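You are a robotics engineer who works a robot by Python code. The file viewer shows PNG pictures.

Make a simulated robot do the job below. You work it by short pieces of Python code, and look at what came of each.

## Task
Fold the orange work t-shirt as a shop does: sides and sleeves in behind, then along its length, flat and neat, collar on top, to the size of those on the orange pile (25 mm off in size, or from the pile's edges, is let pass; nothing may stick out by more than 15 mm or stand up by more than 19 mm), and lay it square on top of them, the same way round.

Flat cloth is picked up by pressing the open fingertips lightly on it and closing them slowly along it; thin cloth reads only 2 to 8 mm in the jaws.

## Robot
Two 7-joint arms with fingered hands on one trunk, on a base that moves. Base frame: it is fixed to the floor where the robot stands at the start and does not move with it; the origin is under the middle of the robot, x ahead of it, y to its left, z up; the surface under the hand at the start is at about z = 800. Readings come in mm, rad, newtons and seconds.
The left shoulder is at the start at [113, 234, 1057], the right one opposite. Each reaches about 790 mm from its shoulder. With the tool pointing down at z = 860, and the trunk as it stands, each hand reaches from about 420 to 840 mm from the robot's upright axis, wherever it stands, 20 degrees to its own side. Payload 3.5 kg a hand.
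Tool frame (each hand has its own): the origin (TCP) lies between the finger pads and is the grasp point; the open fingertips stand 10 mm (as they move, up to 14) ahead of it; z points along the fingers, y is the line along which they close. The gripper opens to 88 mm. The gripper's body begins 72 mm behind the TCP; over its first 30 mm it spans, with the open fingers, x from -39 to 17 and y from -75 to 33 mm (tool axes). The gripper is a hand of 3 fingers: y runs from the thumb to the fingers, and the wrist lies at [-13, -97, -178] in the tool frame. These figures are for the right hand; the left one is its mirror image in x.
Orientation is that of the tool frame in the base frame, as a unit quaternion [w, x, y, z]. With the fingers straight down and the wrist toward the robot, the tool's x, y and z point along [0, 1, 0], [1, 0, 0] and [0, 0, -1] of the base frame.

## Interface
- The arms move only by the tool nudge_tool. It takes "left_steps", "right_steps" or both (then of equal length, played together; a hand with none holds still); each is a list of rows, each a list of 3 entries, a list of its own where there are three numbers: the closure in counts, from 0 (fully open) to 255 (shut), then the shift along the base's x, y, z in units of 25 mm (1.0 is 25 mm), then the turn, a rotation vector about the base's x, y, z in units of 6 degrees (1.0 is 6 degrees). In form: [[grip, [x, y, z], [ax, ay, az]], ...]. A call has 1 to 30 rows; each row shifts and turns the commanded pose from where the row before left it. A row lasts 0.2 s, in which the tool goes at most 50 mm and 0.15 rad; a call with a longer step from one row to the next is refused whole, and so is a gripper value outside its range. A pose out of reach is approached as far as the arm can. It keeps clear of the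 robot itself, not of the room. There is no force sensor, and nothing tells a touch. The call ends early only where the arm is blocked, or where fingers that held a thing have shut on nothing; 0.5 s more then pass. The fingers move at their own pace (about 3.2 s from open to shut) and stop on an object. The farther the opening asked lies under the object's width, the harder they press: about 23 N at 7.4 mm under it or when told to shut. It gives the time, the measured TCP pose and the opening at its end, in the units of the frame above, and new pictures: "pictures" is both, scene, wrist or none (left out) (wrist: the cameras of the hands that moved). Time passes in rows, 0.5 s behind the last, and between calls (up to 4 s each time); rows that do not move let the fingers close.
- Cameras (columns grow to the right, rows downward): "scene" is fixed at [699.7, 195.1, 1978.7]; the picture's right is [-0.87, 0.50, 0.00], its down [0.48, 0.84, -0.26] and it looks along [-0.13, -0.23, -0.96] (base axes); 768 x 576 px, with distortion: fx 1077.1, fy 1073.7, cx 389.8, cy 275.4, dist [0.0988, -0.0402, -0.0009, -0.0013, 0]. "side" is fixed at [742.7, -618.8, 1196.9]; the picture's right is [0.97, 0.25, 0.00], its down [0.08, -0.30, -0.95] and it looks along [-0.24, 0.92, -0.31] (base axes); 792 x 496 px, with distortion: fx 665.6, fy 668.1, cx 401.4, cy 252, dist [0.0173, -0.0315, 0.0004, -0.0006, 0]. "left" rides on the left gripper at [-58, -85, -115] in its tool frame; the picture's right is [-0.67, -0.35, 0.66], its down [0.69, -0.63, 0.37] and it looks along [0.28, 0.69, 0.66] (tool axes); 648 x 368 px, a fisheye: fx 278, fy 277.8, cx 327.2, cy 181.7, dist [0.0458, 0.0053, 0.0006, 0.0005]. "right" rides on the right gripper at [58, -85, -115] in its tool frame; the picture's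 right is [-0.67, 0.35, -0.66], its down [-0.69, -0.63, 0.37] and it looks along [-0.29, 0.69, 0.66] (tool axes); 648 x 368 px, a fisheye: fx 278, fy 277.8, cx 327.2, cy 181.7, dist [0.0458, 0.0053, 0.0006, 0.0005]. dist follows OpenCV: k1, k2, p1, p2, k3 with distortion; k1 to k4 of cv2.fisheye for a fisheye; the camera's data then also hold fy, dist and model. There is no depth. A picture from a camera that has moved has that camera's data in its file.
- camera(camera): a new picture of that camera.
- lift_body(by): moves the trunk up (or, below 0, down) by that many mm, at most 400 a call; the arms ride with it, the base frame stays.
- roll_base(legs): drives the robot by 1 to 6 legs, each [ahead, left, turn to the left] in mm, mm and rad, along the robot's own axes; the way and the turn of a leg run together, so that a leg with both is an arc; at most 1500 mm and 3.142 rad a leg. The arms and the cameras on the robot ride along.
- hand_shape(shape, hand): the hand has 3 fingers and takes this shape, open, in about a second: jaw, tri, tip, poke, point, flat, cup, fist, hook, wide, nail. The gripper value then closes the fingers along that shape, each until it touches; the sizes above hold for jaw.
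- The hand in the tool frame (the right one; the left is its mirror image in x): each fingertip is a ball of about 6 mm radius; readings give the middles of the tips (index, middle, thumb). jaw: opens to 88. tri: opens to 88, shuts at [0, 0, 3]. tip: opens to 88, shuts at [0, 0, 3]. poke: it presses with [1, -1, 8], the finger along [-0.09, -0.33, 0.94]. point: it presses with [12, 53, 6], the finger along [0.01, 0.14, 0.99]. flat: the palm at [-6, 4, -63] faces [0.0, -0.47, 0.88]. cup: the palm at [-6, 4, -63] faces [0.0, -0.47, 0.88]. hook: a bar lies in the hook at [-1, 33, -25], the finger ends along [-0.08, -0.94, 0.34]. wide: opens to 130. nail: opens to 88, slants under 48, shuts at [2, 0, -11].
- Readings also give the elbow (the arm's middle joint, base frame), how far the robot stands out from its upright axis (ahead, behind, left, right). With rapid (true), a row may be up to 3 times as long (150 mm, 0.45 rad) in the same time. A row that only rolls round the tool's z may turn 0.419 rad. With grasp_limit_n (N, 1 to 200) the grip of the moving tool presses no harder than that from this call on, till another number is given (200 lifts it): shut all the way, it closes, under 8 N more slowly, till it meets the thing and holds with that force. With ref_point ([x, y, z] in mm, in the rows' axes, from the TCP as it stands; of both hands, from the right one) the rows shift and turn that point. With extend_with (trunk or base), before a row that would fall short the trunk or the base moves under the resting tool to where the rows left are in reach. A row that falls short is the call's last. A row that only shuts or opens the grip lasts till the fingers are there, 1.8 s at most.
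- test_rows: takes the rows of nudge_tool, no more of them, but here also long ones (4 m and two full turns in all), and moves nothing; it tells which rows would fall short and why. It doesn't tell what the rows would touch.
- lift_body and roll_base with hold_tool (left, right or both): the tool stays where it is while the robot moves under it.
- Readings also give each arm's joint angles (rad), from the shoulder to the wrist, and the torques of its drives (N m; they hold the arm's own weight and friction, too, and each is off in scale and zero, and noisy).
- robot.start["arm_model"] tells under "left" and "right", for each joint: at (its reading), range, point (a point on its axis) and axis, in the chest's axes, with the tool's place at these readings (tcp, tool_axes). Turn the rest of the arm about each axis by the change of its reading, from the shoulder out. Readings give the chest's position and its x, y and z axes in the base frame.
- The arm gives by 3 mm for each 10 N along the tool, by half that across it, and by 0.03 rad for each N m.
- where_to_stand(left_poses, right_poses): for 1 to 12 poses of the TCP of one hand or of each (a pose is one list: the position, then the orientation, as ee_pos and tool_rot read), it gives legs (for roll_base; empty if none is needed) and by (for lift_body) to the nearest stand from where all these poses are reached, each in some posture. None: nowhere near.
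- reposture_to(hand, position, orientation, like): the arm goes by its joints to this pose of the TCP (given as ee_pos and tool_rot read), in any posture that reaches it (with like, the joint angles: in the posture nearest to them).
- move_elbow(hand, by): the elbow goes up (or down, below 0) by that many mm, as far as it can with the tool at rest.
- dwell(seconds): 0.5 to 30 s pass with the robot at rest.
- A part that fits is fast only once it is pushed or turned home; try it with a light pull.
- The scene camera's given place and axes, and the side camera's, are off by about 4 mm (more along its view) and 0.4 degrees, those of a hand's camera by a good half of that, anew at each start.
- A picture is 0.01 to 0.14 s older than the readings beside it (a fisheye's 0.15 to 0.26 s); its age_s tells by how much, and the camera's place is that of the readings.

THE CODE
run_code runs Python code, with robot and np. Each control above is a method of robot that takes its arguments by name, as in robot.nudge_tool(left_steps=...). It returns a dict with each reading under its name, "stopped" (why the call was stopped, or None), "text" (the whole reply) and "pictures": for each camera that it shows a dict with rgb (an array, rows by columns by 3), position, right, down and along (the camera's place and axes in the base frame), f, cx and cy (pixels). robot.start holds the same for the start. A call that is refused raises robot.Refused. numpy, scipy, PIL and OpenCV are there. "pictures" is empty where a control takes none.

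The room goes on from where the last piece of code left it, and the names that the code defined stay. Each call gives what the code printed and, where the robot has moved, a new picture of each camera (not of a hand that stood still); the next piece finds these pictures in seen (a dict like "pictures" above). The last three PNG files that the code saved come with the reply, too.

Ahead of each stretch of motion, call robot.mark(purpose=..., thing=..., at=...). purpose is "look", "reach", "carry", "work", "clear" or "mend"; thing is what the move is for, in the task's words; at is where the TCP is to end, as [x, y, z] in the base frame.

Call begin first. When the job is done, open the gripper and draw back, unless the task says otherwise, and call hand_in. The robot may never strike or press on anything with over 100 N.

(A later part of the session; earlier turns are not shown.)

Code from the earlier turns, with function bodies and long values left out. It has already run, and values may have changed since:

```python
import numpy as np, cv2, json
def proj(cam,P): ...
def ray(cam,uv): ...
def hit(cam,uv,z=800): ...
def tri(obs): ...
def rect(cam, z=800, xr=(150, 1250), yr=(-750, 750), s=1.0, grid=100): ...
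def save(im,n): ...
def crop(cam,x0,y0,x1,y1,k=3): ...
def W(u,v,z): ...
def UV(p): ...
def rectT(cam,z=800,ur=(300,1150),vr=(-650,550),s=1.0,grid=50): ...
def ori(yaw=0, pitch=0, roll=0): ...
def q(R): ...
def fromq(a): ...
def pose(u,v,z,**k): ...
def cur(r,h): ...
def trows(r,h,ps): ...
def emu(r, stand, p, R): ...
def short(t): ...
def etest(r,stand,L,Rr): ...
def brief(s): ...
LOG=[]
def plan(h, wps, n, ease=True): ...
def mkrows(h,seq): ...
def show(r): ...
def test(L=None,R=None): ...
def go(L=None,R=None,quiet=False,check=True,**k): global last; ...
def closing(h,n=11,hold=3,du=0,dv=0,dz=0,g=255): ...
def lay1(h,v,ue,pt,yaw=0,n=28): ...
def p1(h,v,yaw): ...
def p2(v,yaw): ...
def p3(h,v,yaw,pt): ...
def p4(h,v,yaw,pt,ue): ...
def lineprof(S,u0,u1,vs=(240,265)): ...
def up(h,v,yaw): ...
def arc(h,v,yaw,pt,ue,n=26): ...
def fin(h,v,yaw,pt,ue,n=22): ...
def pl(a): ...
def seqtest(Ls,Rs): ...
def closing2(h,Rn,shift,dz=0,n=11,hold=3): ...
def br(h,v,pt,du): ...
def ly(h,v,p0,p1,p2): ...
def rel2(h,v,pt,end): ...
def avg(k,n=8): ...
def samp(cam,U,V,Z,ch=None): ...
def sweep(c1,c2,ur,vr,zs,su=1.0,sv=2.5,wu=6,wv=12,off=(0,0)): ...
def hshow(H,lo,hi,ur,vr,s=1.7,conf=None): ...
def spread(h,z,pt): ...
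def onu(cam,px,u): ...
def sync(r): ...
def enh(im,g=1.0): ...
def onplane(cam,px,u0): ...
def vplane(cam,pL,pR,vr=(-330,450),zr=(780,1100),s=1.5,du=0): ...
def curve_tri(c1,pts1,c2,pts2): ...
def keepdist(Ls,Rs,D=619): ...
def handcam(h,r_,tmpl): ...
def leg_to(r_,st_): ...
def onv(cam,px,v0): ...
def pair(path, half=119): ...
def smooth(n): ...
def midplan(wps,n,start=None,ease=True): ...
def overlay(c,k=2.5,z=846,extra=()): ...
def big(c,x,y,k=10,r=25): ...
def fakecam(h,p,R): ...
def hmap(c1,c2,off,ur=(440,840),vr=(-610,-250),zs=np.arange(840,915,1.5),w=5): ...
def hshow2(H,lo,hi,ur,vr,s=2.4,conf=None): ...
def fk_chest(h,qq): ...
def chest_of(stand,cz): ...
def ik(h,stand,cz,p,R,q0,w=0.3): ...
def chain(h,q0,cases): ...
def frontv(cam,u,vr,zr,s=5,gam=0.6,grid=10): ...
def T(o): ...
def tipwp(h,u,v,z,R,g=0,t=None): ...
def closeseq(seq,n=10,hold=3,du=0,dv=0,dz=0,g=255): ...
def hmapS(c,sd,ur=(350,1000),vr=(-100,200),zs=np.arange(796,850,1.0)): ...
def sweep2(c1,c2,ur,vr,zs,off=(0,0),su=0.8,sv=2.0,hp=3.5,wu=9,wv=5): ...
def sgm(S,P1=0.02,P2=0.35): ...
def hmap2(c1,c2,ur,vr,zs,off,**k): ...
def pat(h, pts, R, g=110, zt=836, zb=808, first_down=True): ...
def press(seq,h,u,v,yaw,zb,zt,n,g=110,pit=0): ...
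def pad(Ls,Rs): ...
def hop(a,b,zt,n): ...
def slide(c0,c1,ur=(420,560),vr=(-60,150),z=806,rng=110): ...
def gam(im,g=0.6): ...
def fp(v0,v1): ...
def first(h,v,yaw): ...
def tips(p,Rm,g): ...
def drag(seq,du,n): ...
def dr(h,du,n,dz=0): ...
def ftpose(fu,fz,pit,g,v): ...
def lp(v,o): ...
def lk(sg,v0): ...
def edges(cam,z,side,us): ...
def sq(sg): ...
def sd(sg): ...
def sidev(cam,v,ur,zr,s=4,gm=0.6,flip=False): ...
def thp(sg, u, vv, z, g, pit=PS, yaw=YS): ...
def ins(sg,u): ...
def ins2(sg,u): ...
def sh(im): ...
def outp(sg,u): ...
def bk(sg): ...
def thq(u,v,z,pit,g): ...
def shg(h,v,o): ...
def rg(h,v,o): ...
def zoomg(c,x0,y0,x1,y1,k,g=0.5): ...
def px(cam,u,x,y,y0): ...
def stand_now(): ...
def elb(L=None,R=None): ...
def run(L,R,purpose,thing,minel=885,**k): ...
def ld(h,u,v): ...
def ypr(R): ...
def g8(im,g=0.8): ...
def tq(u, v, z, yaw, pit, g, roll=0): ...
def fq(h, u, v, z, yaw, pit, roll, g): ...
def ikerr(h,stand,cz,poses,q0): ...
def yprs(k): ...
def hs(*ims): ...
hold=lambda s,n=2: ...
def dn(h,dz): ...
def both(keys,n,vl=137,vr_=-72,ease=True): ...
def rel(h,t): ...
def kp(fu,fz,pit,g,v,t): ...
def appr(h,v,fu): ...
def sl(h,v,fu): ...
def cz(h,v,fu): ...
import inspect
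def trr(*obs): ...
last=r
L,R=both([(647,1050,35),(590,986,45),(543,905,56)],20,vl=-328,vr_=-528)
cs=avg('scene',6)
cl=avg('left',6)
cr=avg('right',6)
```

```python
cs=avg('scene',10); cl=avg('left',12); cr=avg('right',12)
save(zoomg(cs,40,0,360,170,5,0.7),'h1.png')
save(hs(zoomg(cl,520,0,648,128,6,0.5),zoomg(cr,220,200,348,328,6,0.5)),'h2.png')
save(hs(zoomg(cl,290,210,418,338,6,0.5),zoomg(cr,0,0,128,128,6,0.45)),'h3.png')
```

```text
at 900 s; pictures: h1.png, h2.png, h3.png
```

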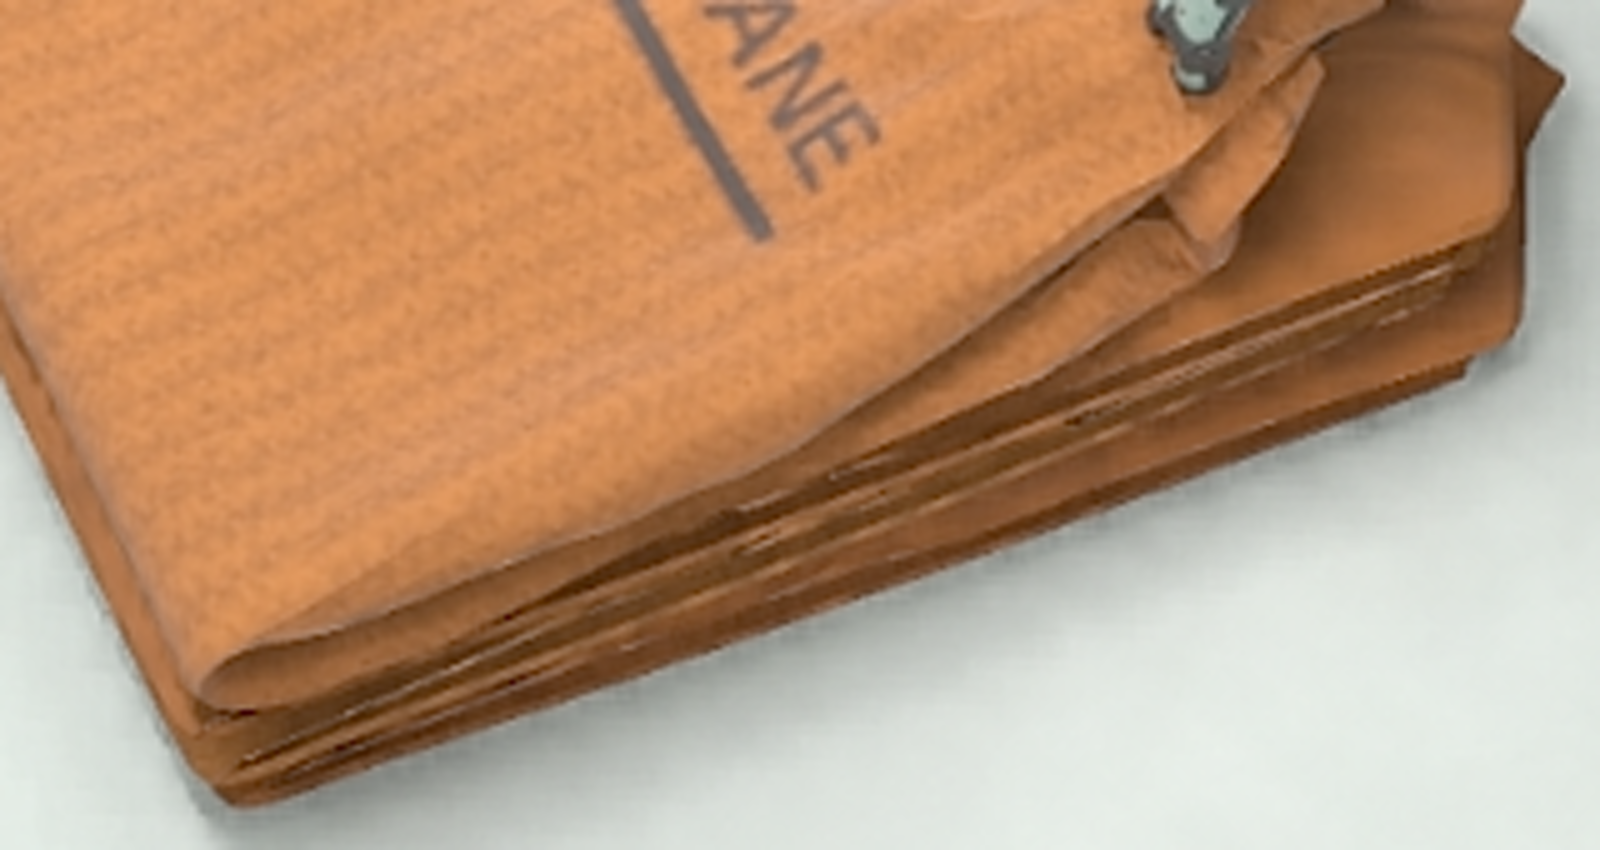

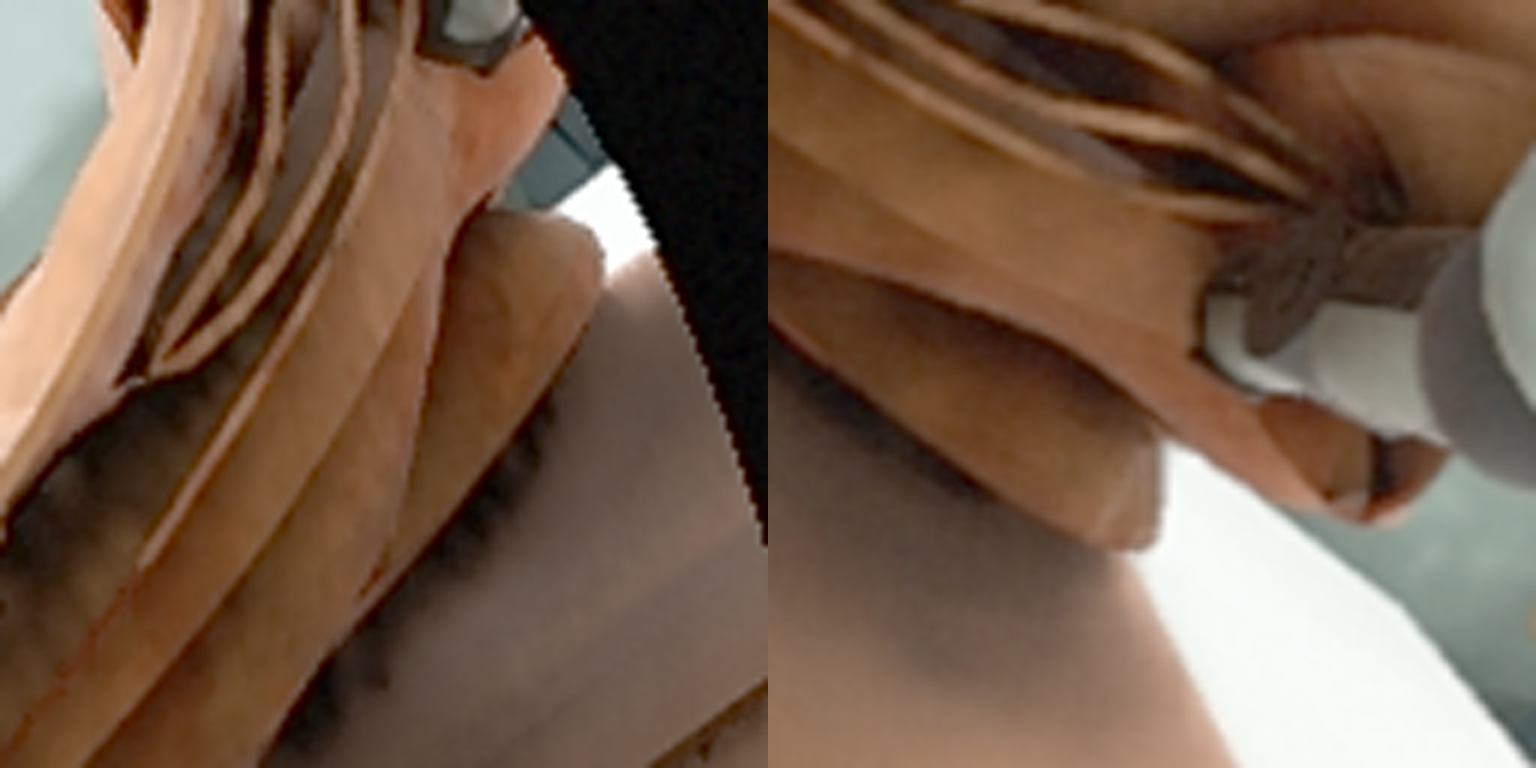

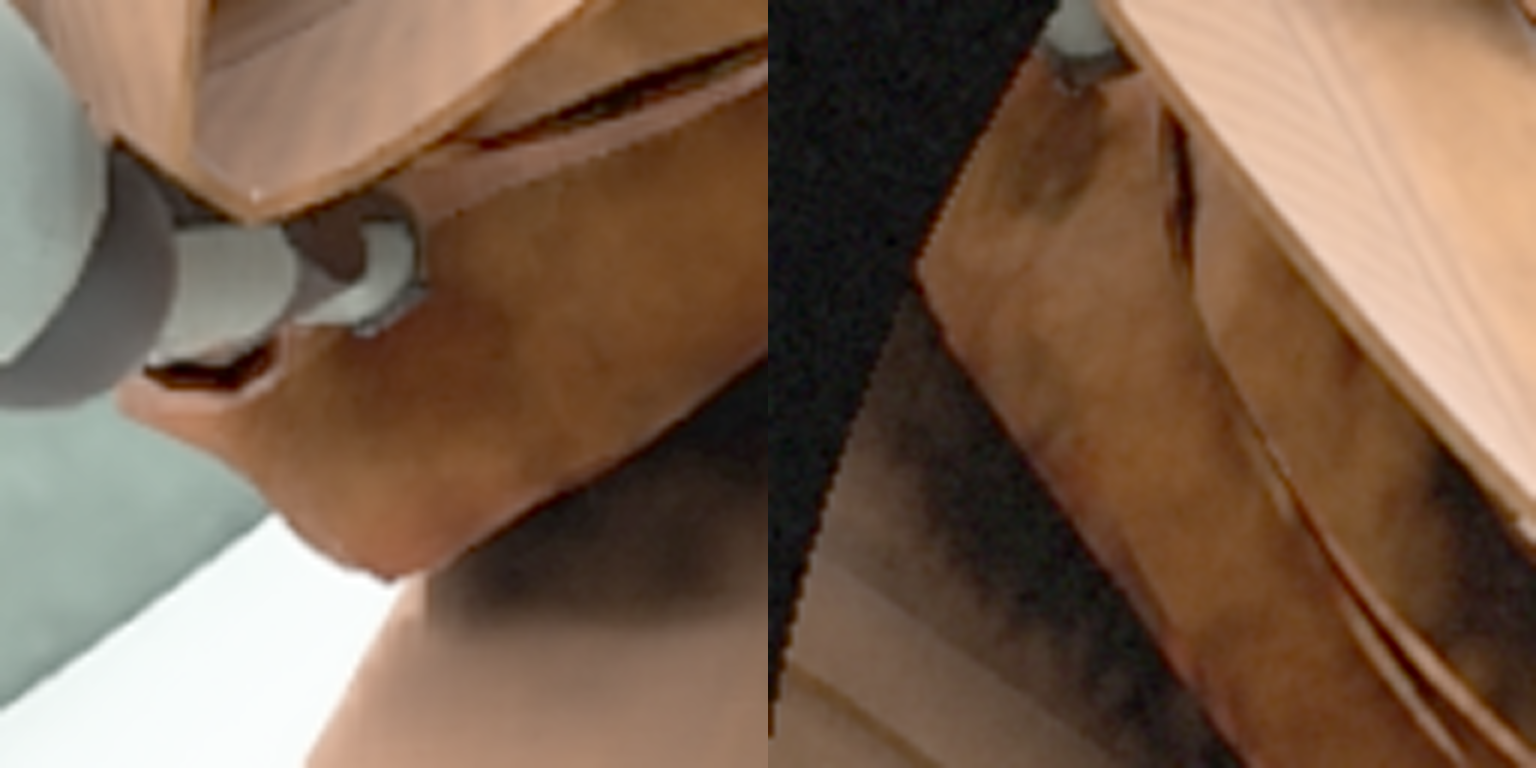

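```python
for nm,o in (('rbulge',[(cl,(520+600/6,285/6)),(cr,(220+(1150-768)/6,200+545/6))]),('lkink',[(cl,(290+385/6,210+578/6)),(cs,(40+1215/5,262/5))]),('lhem',[(cl,(290+120/6,210+400/6)),(cs,(40+1322/5,62/5))])):
    p,e=tri(o); print(nm,UV(p).round(1),e)
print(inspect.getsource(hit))
for nm,px_,z in (('print L end',(40+762/5,238/5),880),('print top',(40+622/5,0),880),('fold L',(40+185/5,670/5),872),('fold mid',(40,250/5),870),('pile L',(40+195/5,735/5),855),('pile mid',(40,350/5),855)):
    print(nm,UV(np.array(hit(cs,px_,z)).reshape(-1)).round(1))
```

```text
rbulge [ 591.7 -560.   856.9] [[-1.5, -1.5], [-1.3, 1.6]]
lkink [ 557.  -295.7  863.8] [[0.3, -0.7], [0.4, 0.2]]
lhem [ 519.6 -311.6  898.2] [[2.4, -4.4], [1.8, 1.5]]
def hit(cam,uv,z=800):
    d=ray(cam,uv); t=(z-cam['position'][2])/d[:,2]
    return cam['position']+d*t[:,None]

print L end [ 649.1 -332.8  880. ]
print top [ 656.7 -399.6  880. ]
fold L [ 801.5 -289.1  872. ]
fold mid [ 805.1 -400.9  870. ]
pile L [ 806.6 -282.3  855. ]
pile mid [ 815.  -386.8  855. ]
at 900 s; pictures: none, as the robot has not moved
```

```python
L,R=both([(598,1000,45),(668,1080,33),(745,1148,24),(790,1168,22)],20,vl=-328,vr_=-528)
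r=run(L,R,'mend','orange work t-shirt, folded: lay it a little farther out on the pile')
cs=avg('scene',6); cl=avg('left',6); cr=avg('right',6)
save(hs(rectT(cs,857,(640,900),(-460,-240),2.5,20),rectT(cs,890,(640,900),(-460,-240),2.5,20)),'h3.png')
save(hs(frontv(cl,795,(-420,-220),(840,1200),s=2.5),frontv(cr,795,(-620,-420),(840,1200),s=2.5)),'h2.png')
```

```text
left uvz [ 789.6 -326.8 1167.9] err [-0.4  1.2 -0.1] rot [ 0.1 -0.2 -0.2] w 0.0 tips [[-5.1, 3.4, 4.3], [8.0, 4.0, 4.4], [-0.9, -12.5, 4.1]] 
   q [1.728, 0.592, -0.716, 1.11, 1.103, -1.574, 1.178] tq [23.75, 3.05, 3.08, 1.54, -0.27, 0.16, 0.1]
right uvz [ 788.9 -527.2 1168.5] err [-1.1  0.8  0.5] rot [-0.1  0.2 -0. ] w 0.0 tips [[7.1, 4.7, 4.1], [-12.1, 2.8, 3.0], [0.0, -11.1, 2.7]] 
   q [1.735, 0.599, -0.726, 1.112, 1.117, -1.59, 1.199] tq [17.59, 3.94, 4.58, 0.25, -0.42, 0.11, 0.01]
t 905.3 stopped None chest [34.3, -436.3, 1116.3] base [5.7, -435.9, -0.108]
elbows [ 437. -149. 1161.] [ 439. -708. 1163.] pred [[438.0, -153.0, 1163.0], [442.0, -707.0, 1162.0]]
at 907 s; pictures: scene, right, left, side, h3.png, h2.png
```

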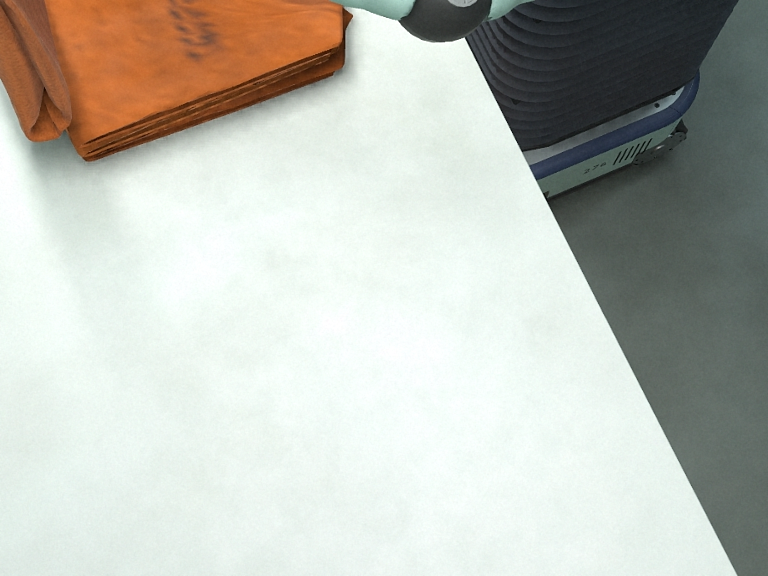

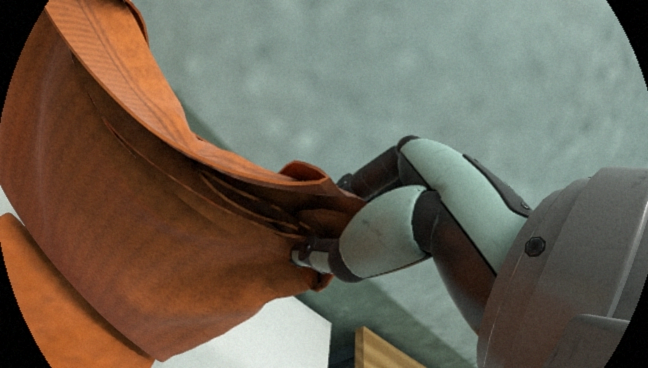

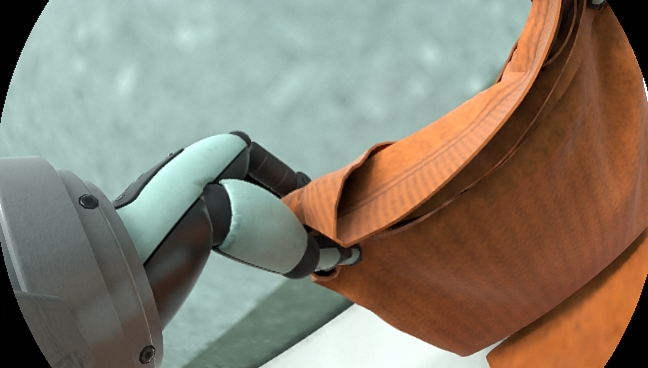

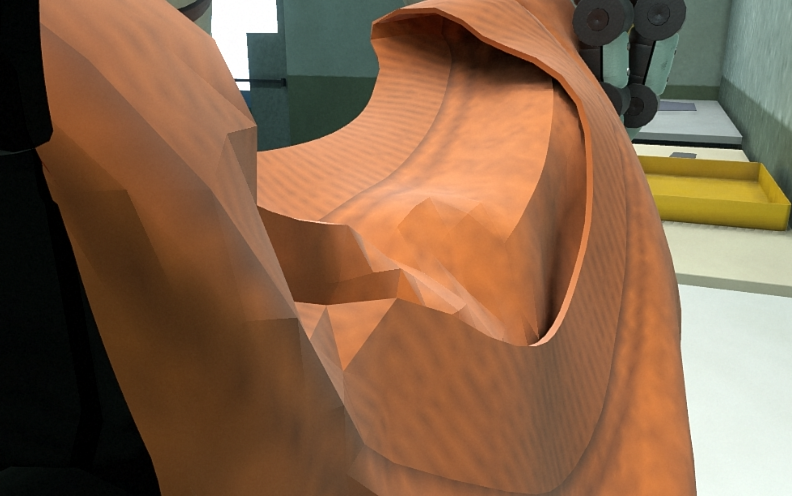

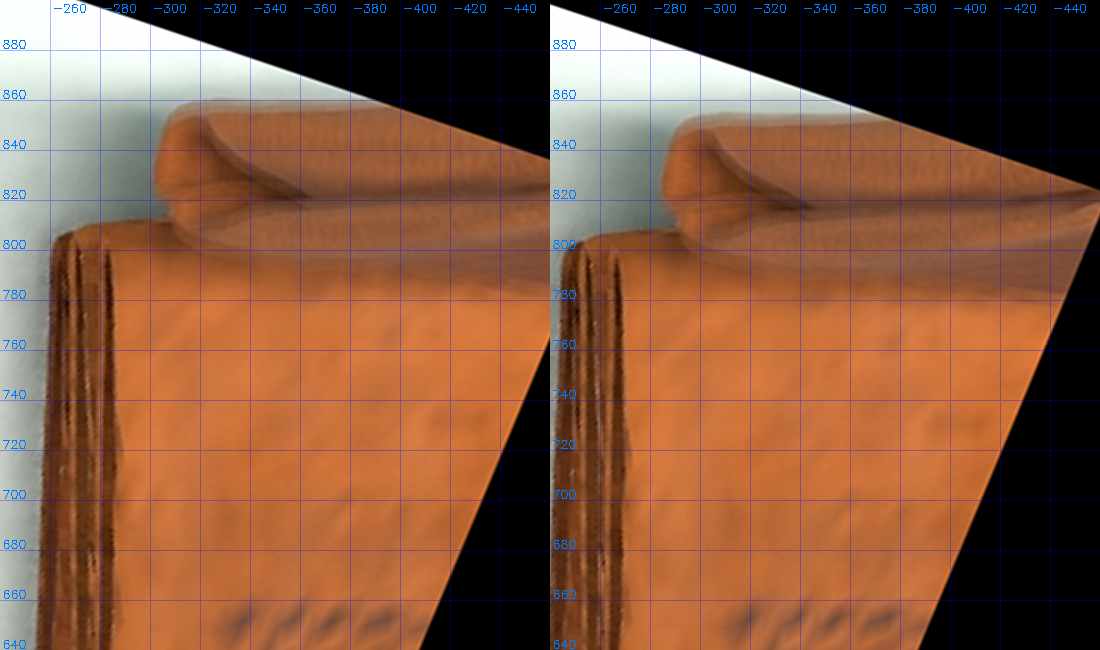

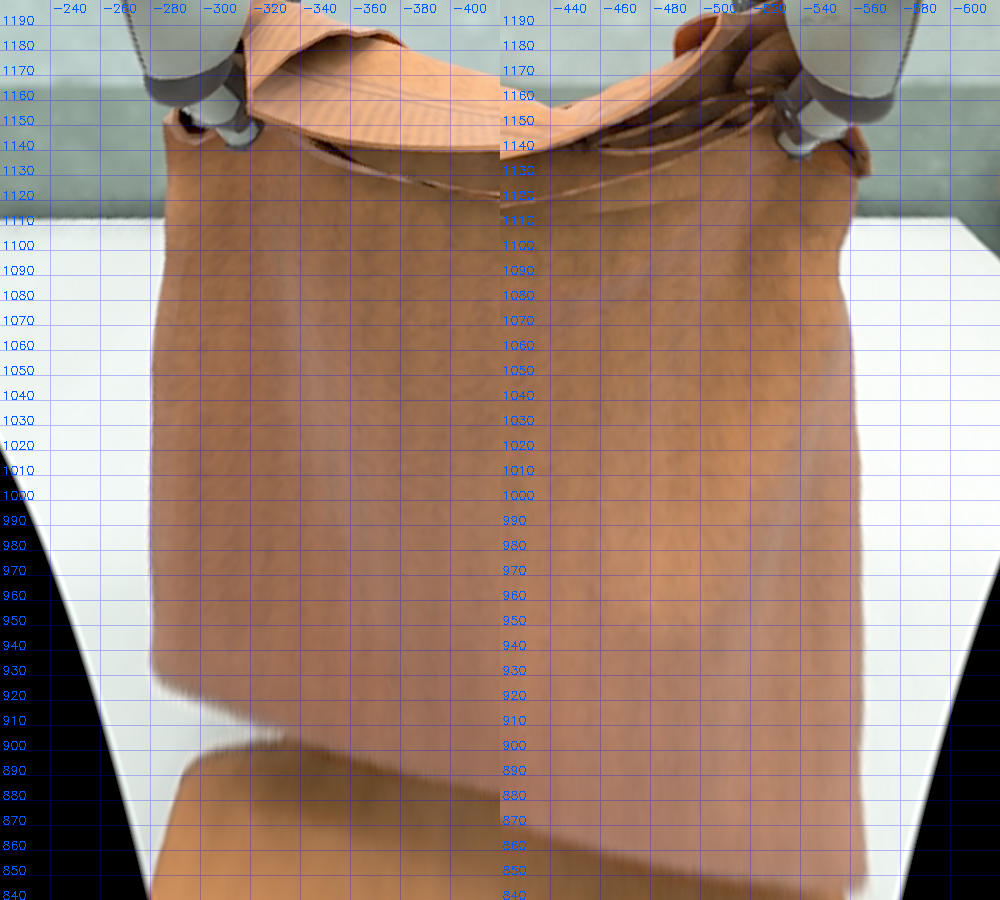

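```python
cs=avg('scene',4); cl=avg('left',4); cr=avg('right',4)
save(hs(rectT(cs,857,(640,900),(-460,-240),2.5,20),rectT(cs,890,(640,900),(-460,-240),2.5,20)),'h3.png')
save(hs(frontv(cl,795,(-420,-220),(820,1200),s=2.5),frontv(cr,795,(-620,-420),(820,1200),s=2.5)),'h2.png')
save(hs(rectT(cl,857,(680,900),(-460,-220),3,20),rectT(cr,857,(680,900),(-620,-380),3,20)),'h1.png')
```

```text
at 907 s; pictures: h3.png, h2.png, h1.png
```

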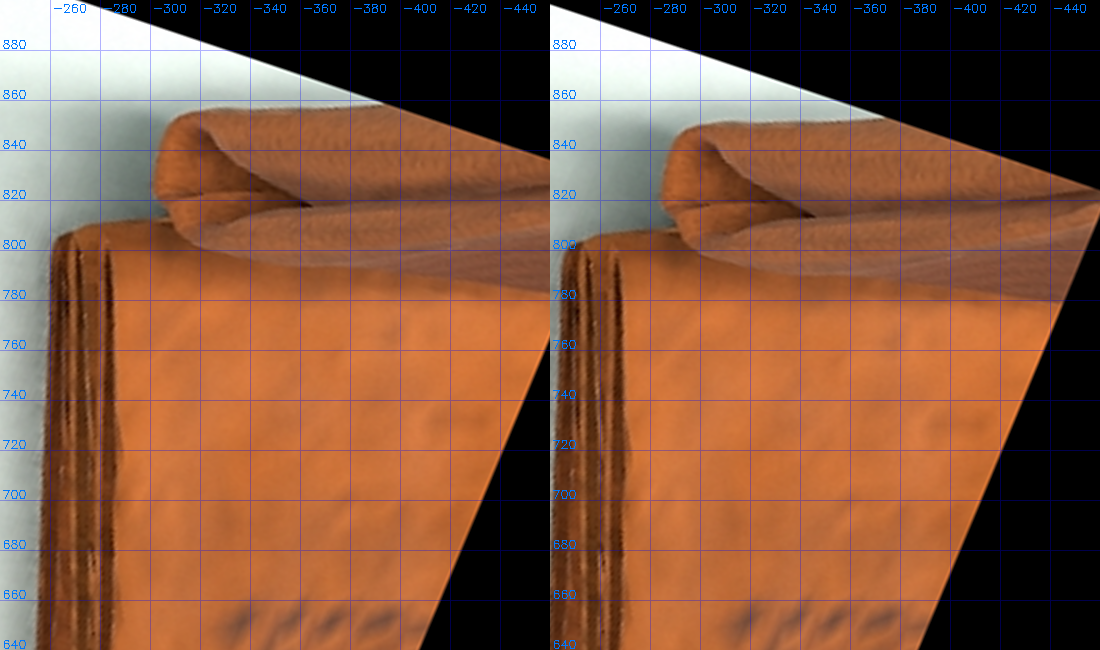

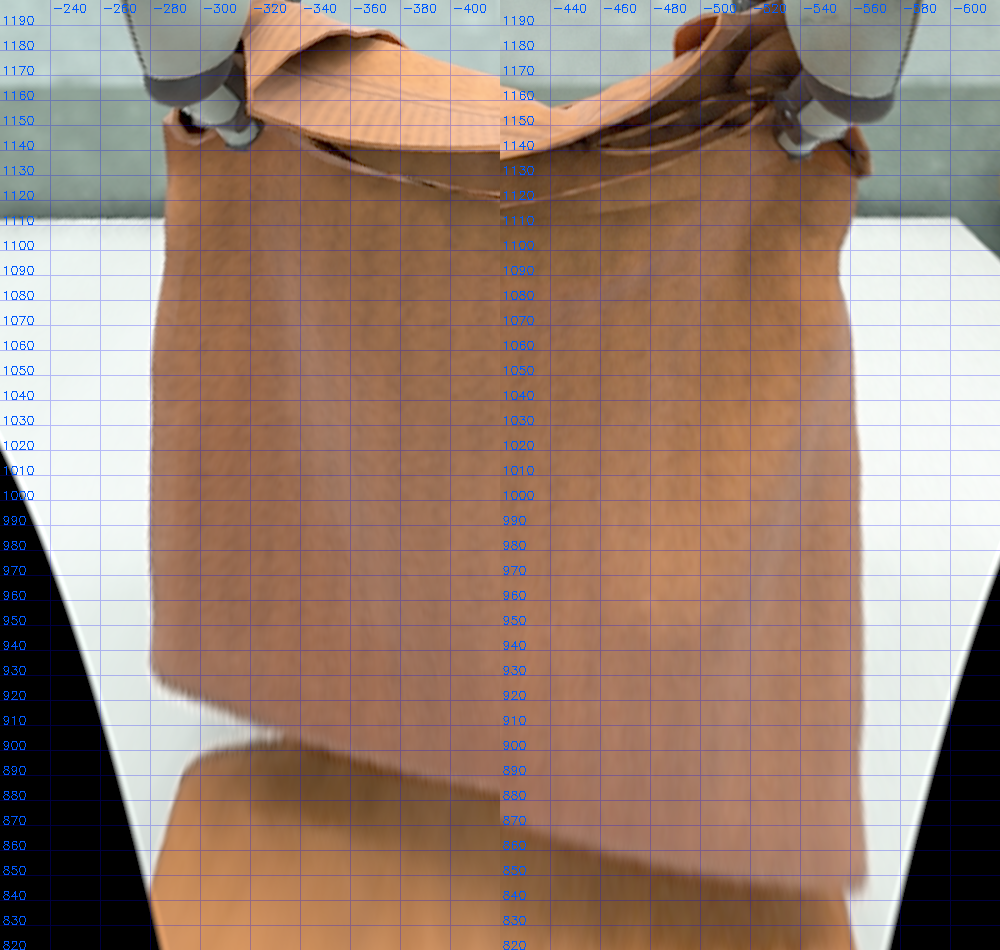

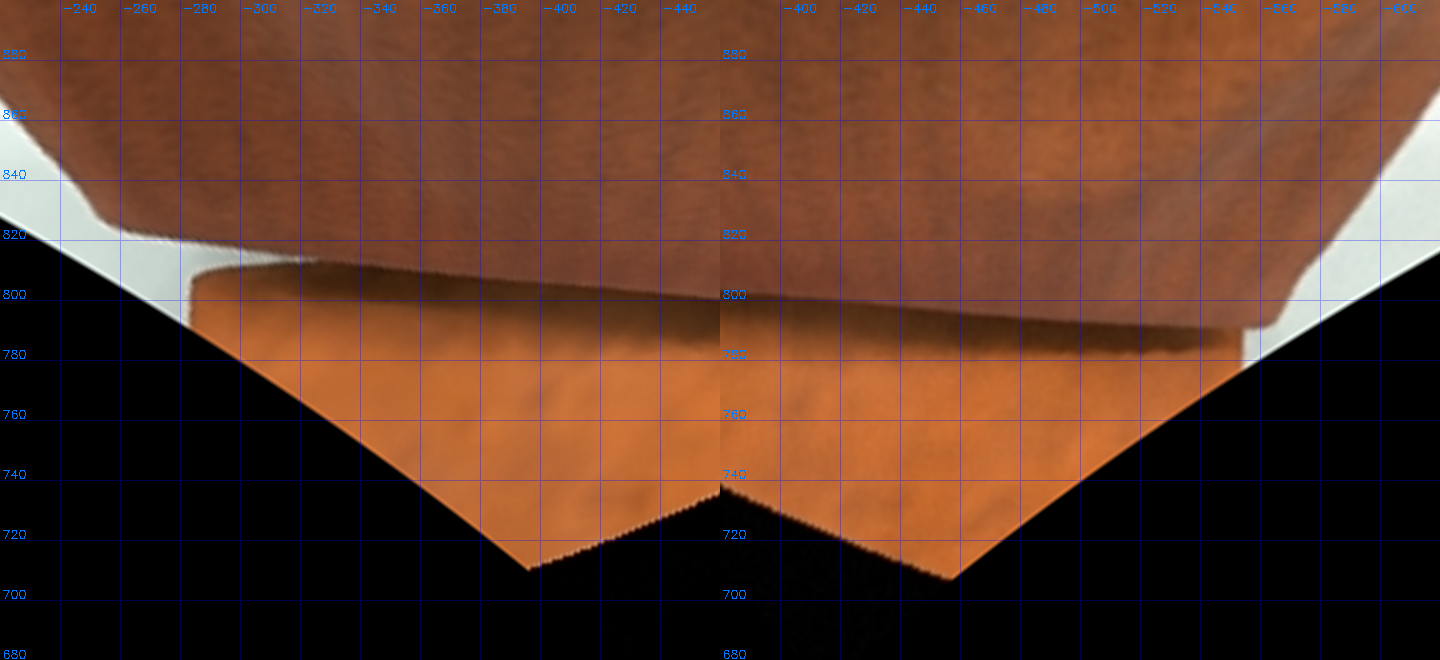

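```python
L,R=both([(794,1185,22)],3,vl=-328,vr_=-528)
r=run(L,R,'mend','orange work t-shirt, folded: lay it a little farther out on the pile')
cs=avg('scene',4); cl=avg('left',4); cr=avg('right',4)
save(hs(rectT(cl,857,(680,900),(-460,-220),3,20),rectT(cr,857,(680,900),(-620,-380),3,20)),'h1.png')
```

```text
left uvz [ 793.6 -327.3 1184.9] err [-0.4  0.7 -0.1] rot [ 0.1 -0.2 -0.2] w 0.0 tips [[-5.1, 3.4, 4.3], [8.0, 4.0, 4.4], [-0.9, -12.5, 4.1]] 
   q [1.775, 0.572, -0.705, 1.035, 1.114, -1.567, 1.136] tq [22.97, 2.76, 2.97, 2.17, -0.42, 0.23, 0.14]
right uvz [ 793.8 -527.1 1184.9] err [-0.2  0.9 -0.1] rot [-0.1  0.3  0. ] w 0.0 tips [[7.1, 4.7, 4.1], [-12.1, 2.8, 3.0], [0.0, -11.1, 2.7]] 
   q [1.78, 0.578, -0.717, 1.033, 1.126, -1.58, 1.152] tq [17.19, 4.45, 4.12, 1.0, -0.5, 0.23, 0.04]
t 907.8 stopped None chest [34.2, -436.3, 1116.3] base [5.7, -435.9, -0.108]
elbows [ 436. -159. 1174.] [ 439. -698. 1176.] pred [[438.0, -163.0, 1174.0], [441.0, -698.0, 1175.0]]
at 908 s; pictures: scene, right, left, side, h1.png
```

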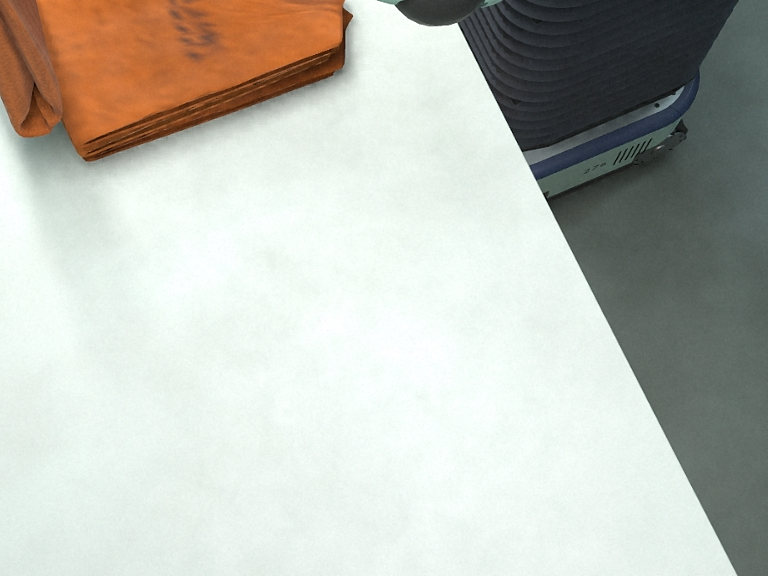

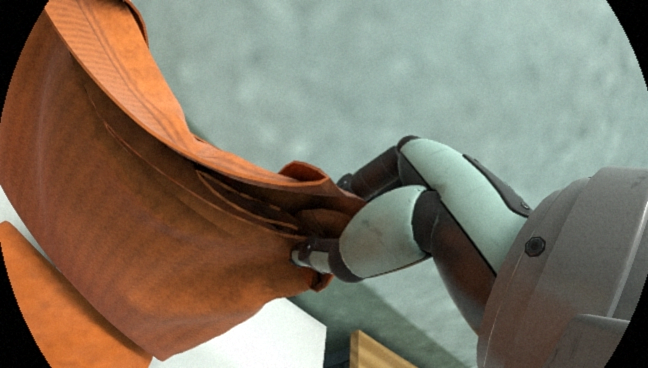

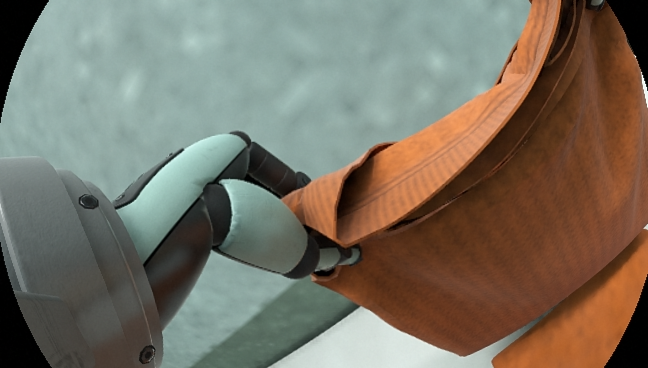

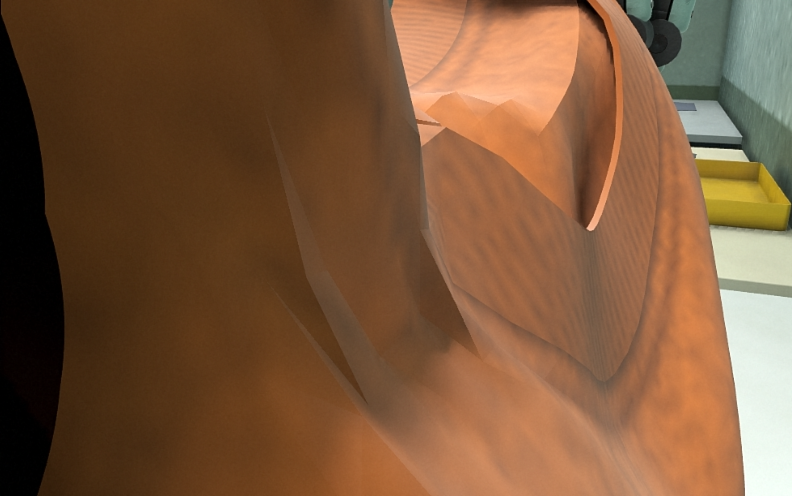

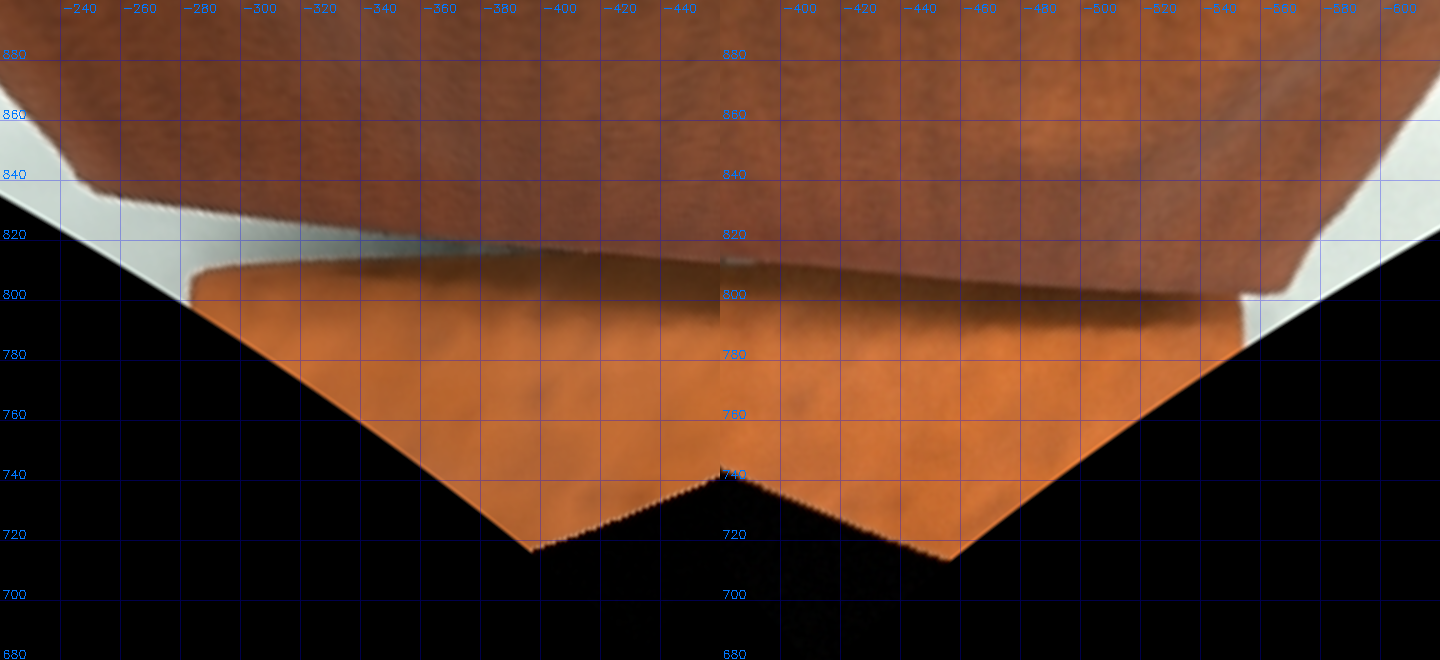

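```python
kl=[(788,1152,22),(738,1100,27),(671,1050,35),(610,986,45),(551,905,56)]
kr=[(803,1152,22),(751,1100,27),(680,1050,35),(615,986,45),(553,905,56)]
tt=[5,10,15.5,21,28]
L=plan('left',[(k[0],-328,k[1],ori(0,k[2]),255,t_) for k,t_ in zip(kl,tt)],28,ease=False)
R=plan('right',[(k[0],-528,k[1],ori(0,k[2]),255,t_) for k,t_ in zip(kr,tt)],28,ease=False)
r=run(L,R,'carry','orange work t-shirt, folded, onto the orange pile')
cs=avg('scene',6); cl=avg('left',6); cr=avg('right',6)
save(hs(rectT(cs,857,(440,880),(-460,-240),2,20),rectT(cs,875,(440,880),(-460,-240),2,20)),'h3.png')
save(hs(frontv(cl,550,(-440,-260),(830,960),s=4),frontv(cr,550,(-590,-410),(830,960),s=4)),'h2.png')
```

```text
left uvz [ 549.3 -327.6  905.4] err [-1.7  0.4  0.4] rot [ 0.2 -0.2  0. ] w 0.0 tips [[-5.1, 5.0, 4.1], [8.0, 4.0, 4.4], [-0.6, -12.1, 3.6]] 
   q [0.824, 0.766, -1.237, 2.232, -0.206, -1.864, 2.124] tq [12.96, 1.29, 2.7, 3.21, -0.68, -0.26, 0.08]
right uvz [ 552.3 -527.1  905.8] err [-0.7  0.9  0.8] rot [0.1 0.3 0.1] w 0.0 tips [[6.0, 7.4, 4.2], [-12.3, 4.4, 3.1], [-0.6, -10.1, 3.3]] 
   q [0.836, 0.766, -1.241, 2.229, -0.185, -1.88, 2.14] tq [9.55, 3.24, 4.17, 2.69, -0.66, -0.28, 0.04]
t 915.2 stopped None chest [32.3, -436.0, 1116.2] base [5.7, -435.9, -0.108]
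elbows [314. -30. 935.] [ 322. -827.  937.] pred [[312.0, -31.0, 932.0], [321.0, -826.0, 932.0]]
at 915 s; pictures: scene, right, left, side, h3.png, h2.png
```

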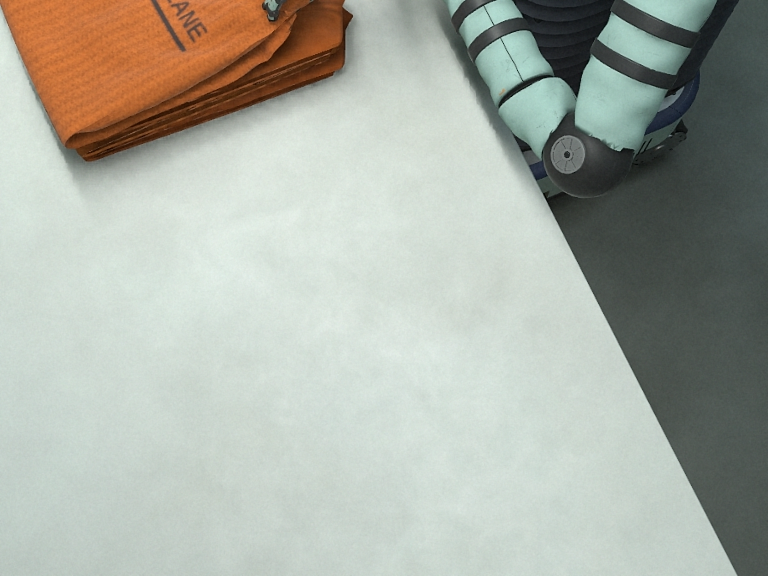

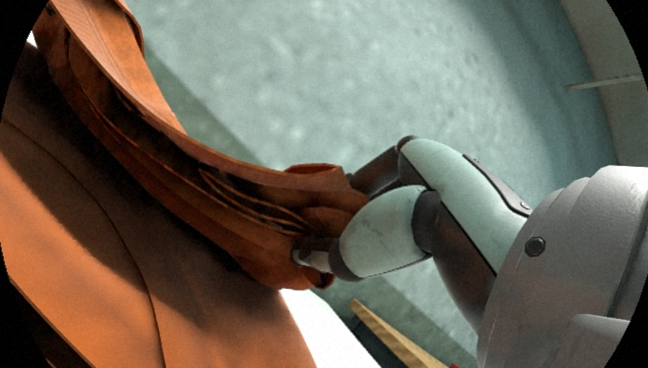

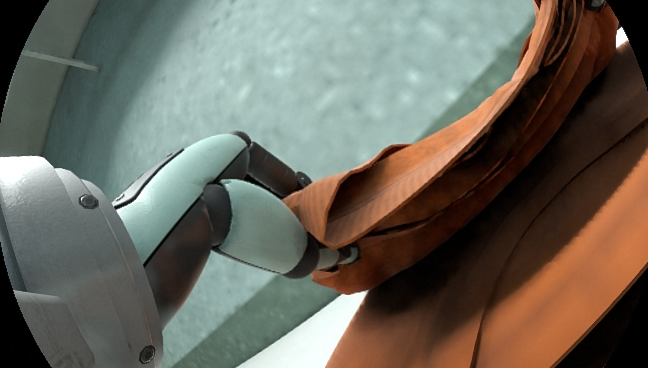

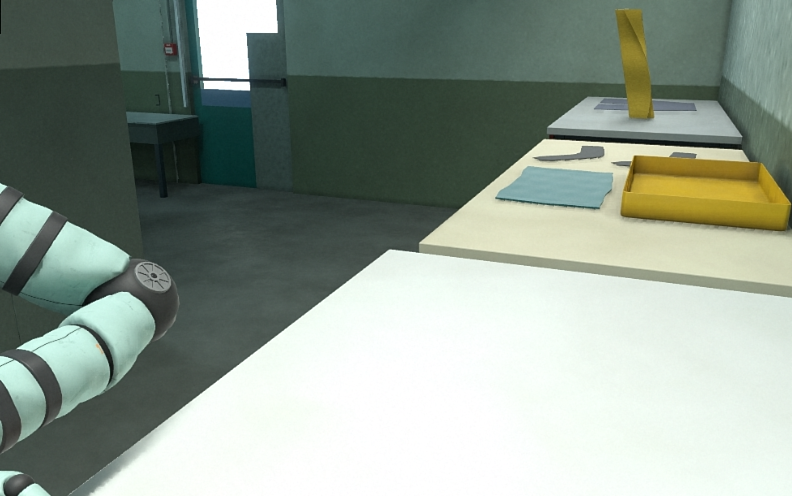

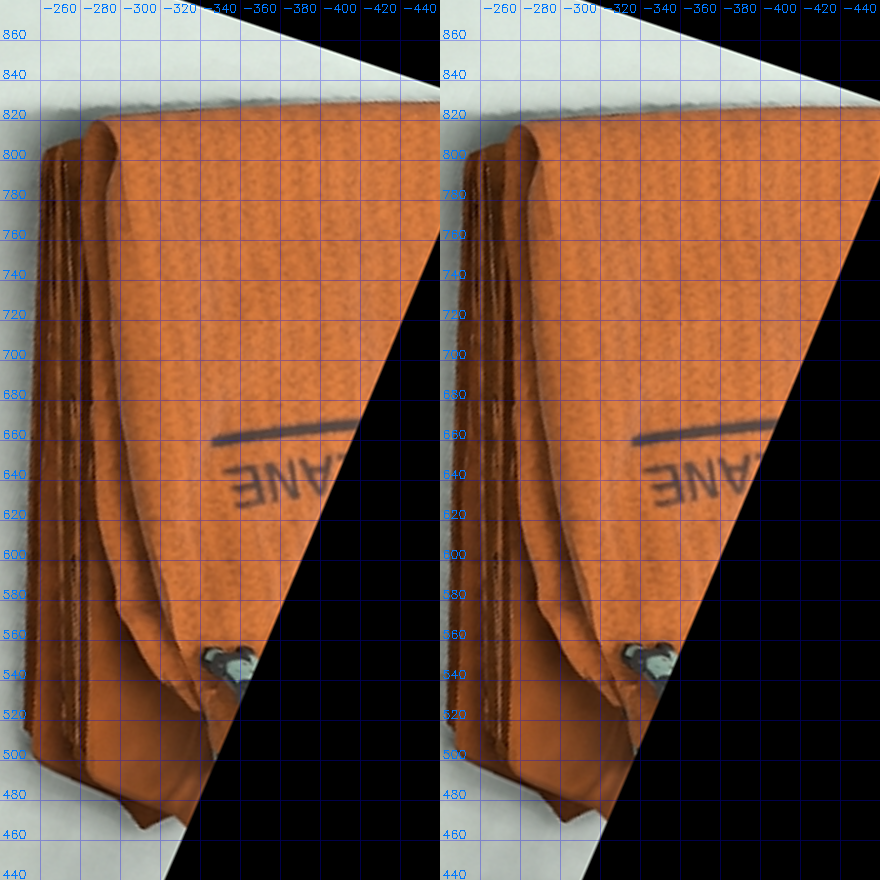

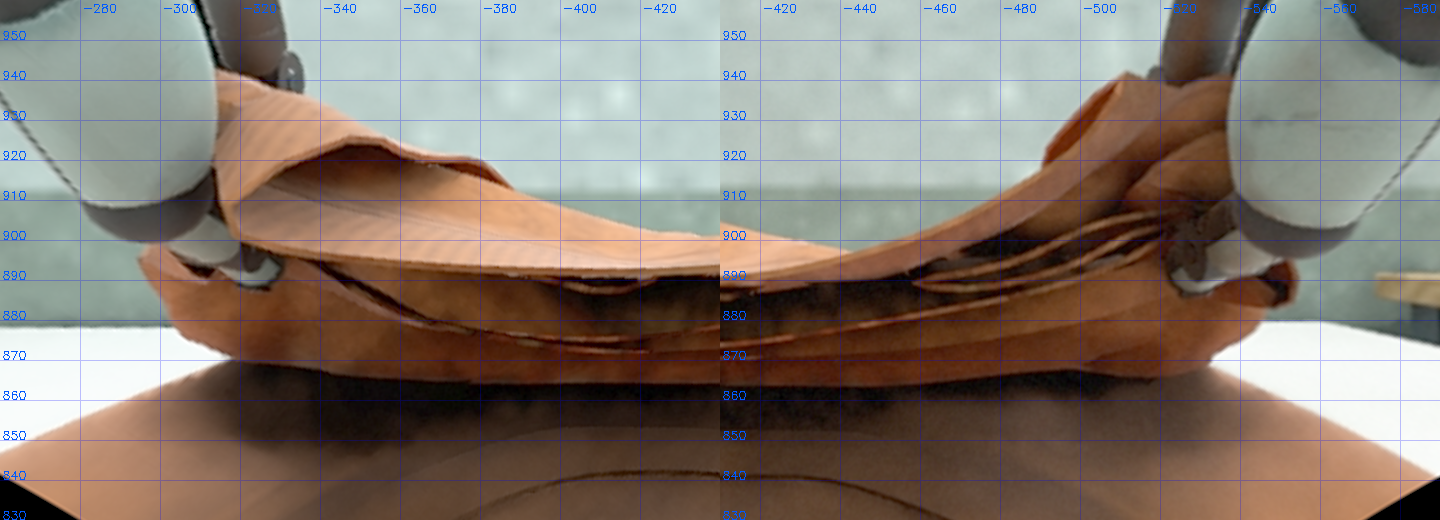

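```python
L,R=both([(535,888,57),(524,875,57)],7,vl=-328,vr_=-528)
r=run(L,R,'carry','orange work t-shirt, folded, onto the orange pile')
cs=avg('scene',6); cl=avg('left',6); cr=avg('right',6)
save(hs(rectT(cs,857,(440,880),(-460,-240),2,20),rectT(cs,875,(440,880),(-460,-240),2,20)),'h3.png')
save(hs(frontv(cl,520,(-440,-260),(830,960),s=4),frontv(cr,520,(-590,-410),(830,960),s=4)),'h2.png')
```

```text
left uvz [ 521.9 -327.6  876.2] err [-2.1  0.4  1.2] rot [ 0.  -0.4 -0. ] w 0.0 tips [[-5.1, 5.0, 4.1], [8.0, 4.0, 4.4], [-0.7, -11.6, 3.4]] 
   q [0.737, 0.744, -1.306, 2.213, -0.349, -1.881, 2.176] tq [9.37, 1.33, 2.1, 3.54, -0.15, -0.06, 0.03]
right uvz [ 523.4 -527.3  876.2] err [-0.6  0.7  1.2] rot [-0.1 -0.3  0.1] w 0.0 tips [[6.0, 7.4, 4.2], [-12.3, 4.4, 3.1], [-0.6, -10.1, 3.3]] 
   q [0.747, 0.742, -1.314, 2.211, -0.332, -1.906, 2.189] tq [6.07, 3.09, 2.22, 2.32, -0.02, 0.09, 0.01]
t 917.0 stopped None chest [31.8, -435.9, 1116.3] base [5.8, -435.9, -0.108]
elbows [293. -29. 915.] [ 299. -826.  917.] pred [[298.0, -30.0, 919.0], [305.0, -826.0, 917.0]]
at 917 s; pictures: scene, right, left, side, h3.png, h2.png
```

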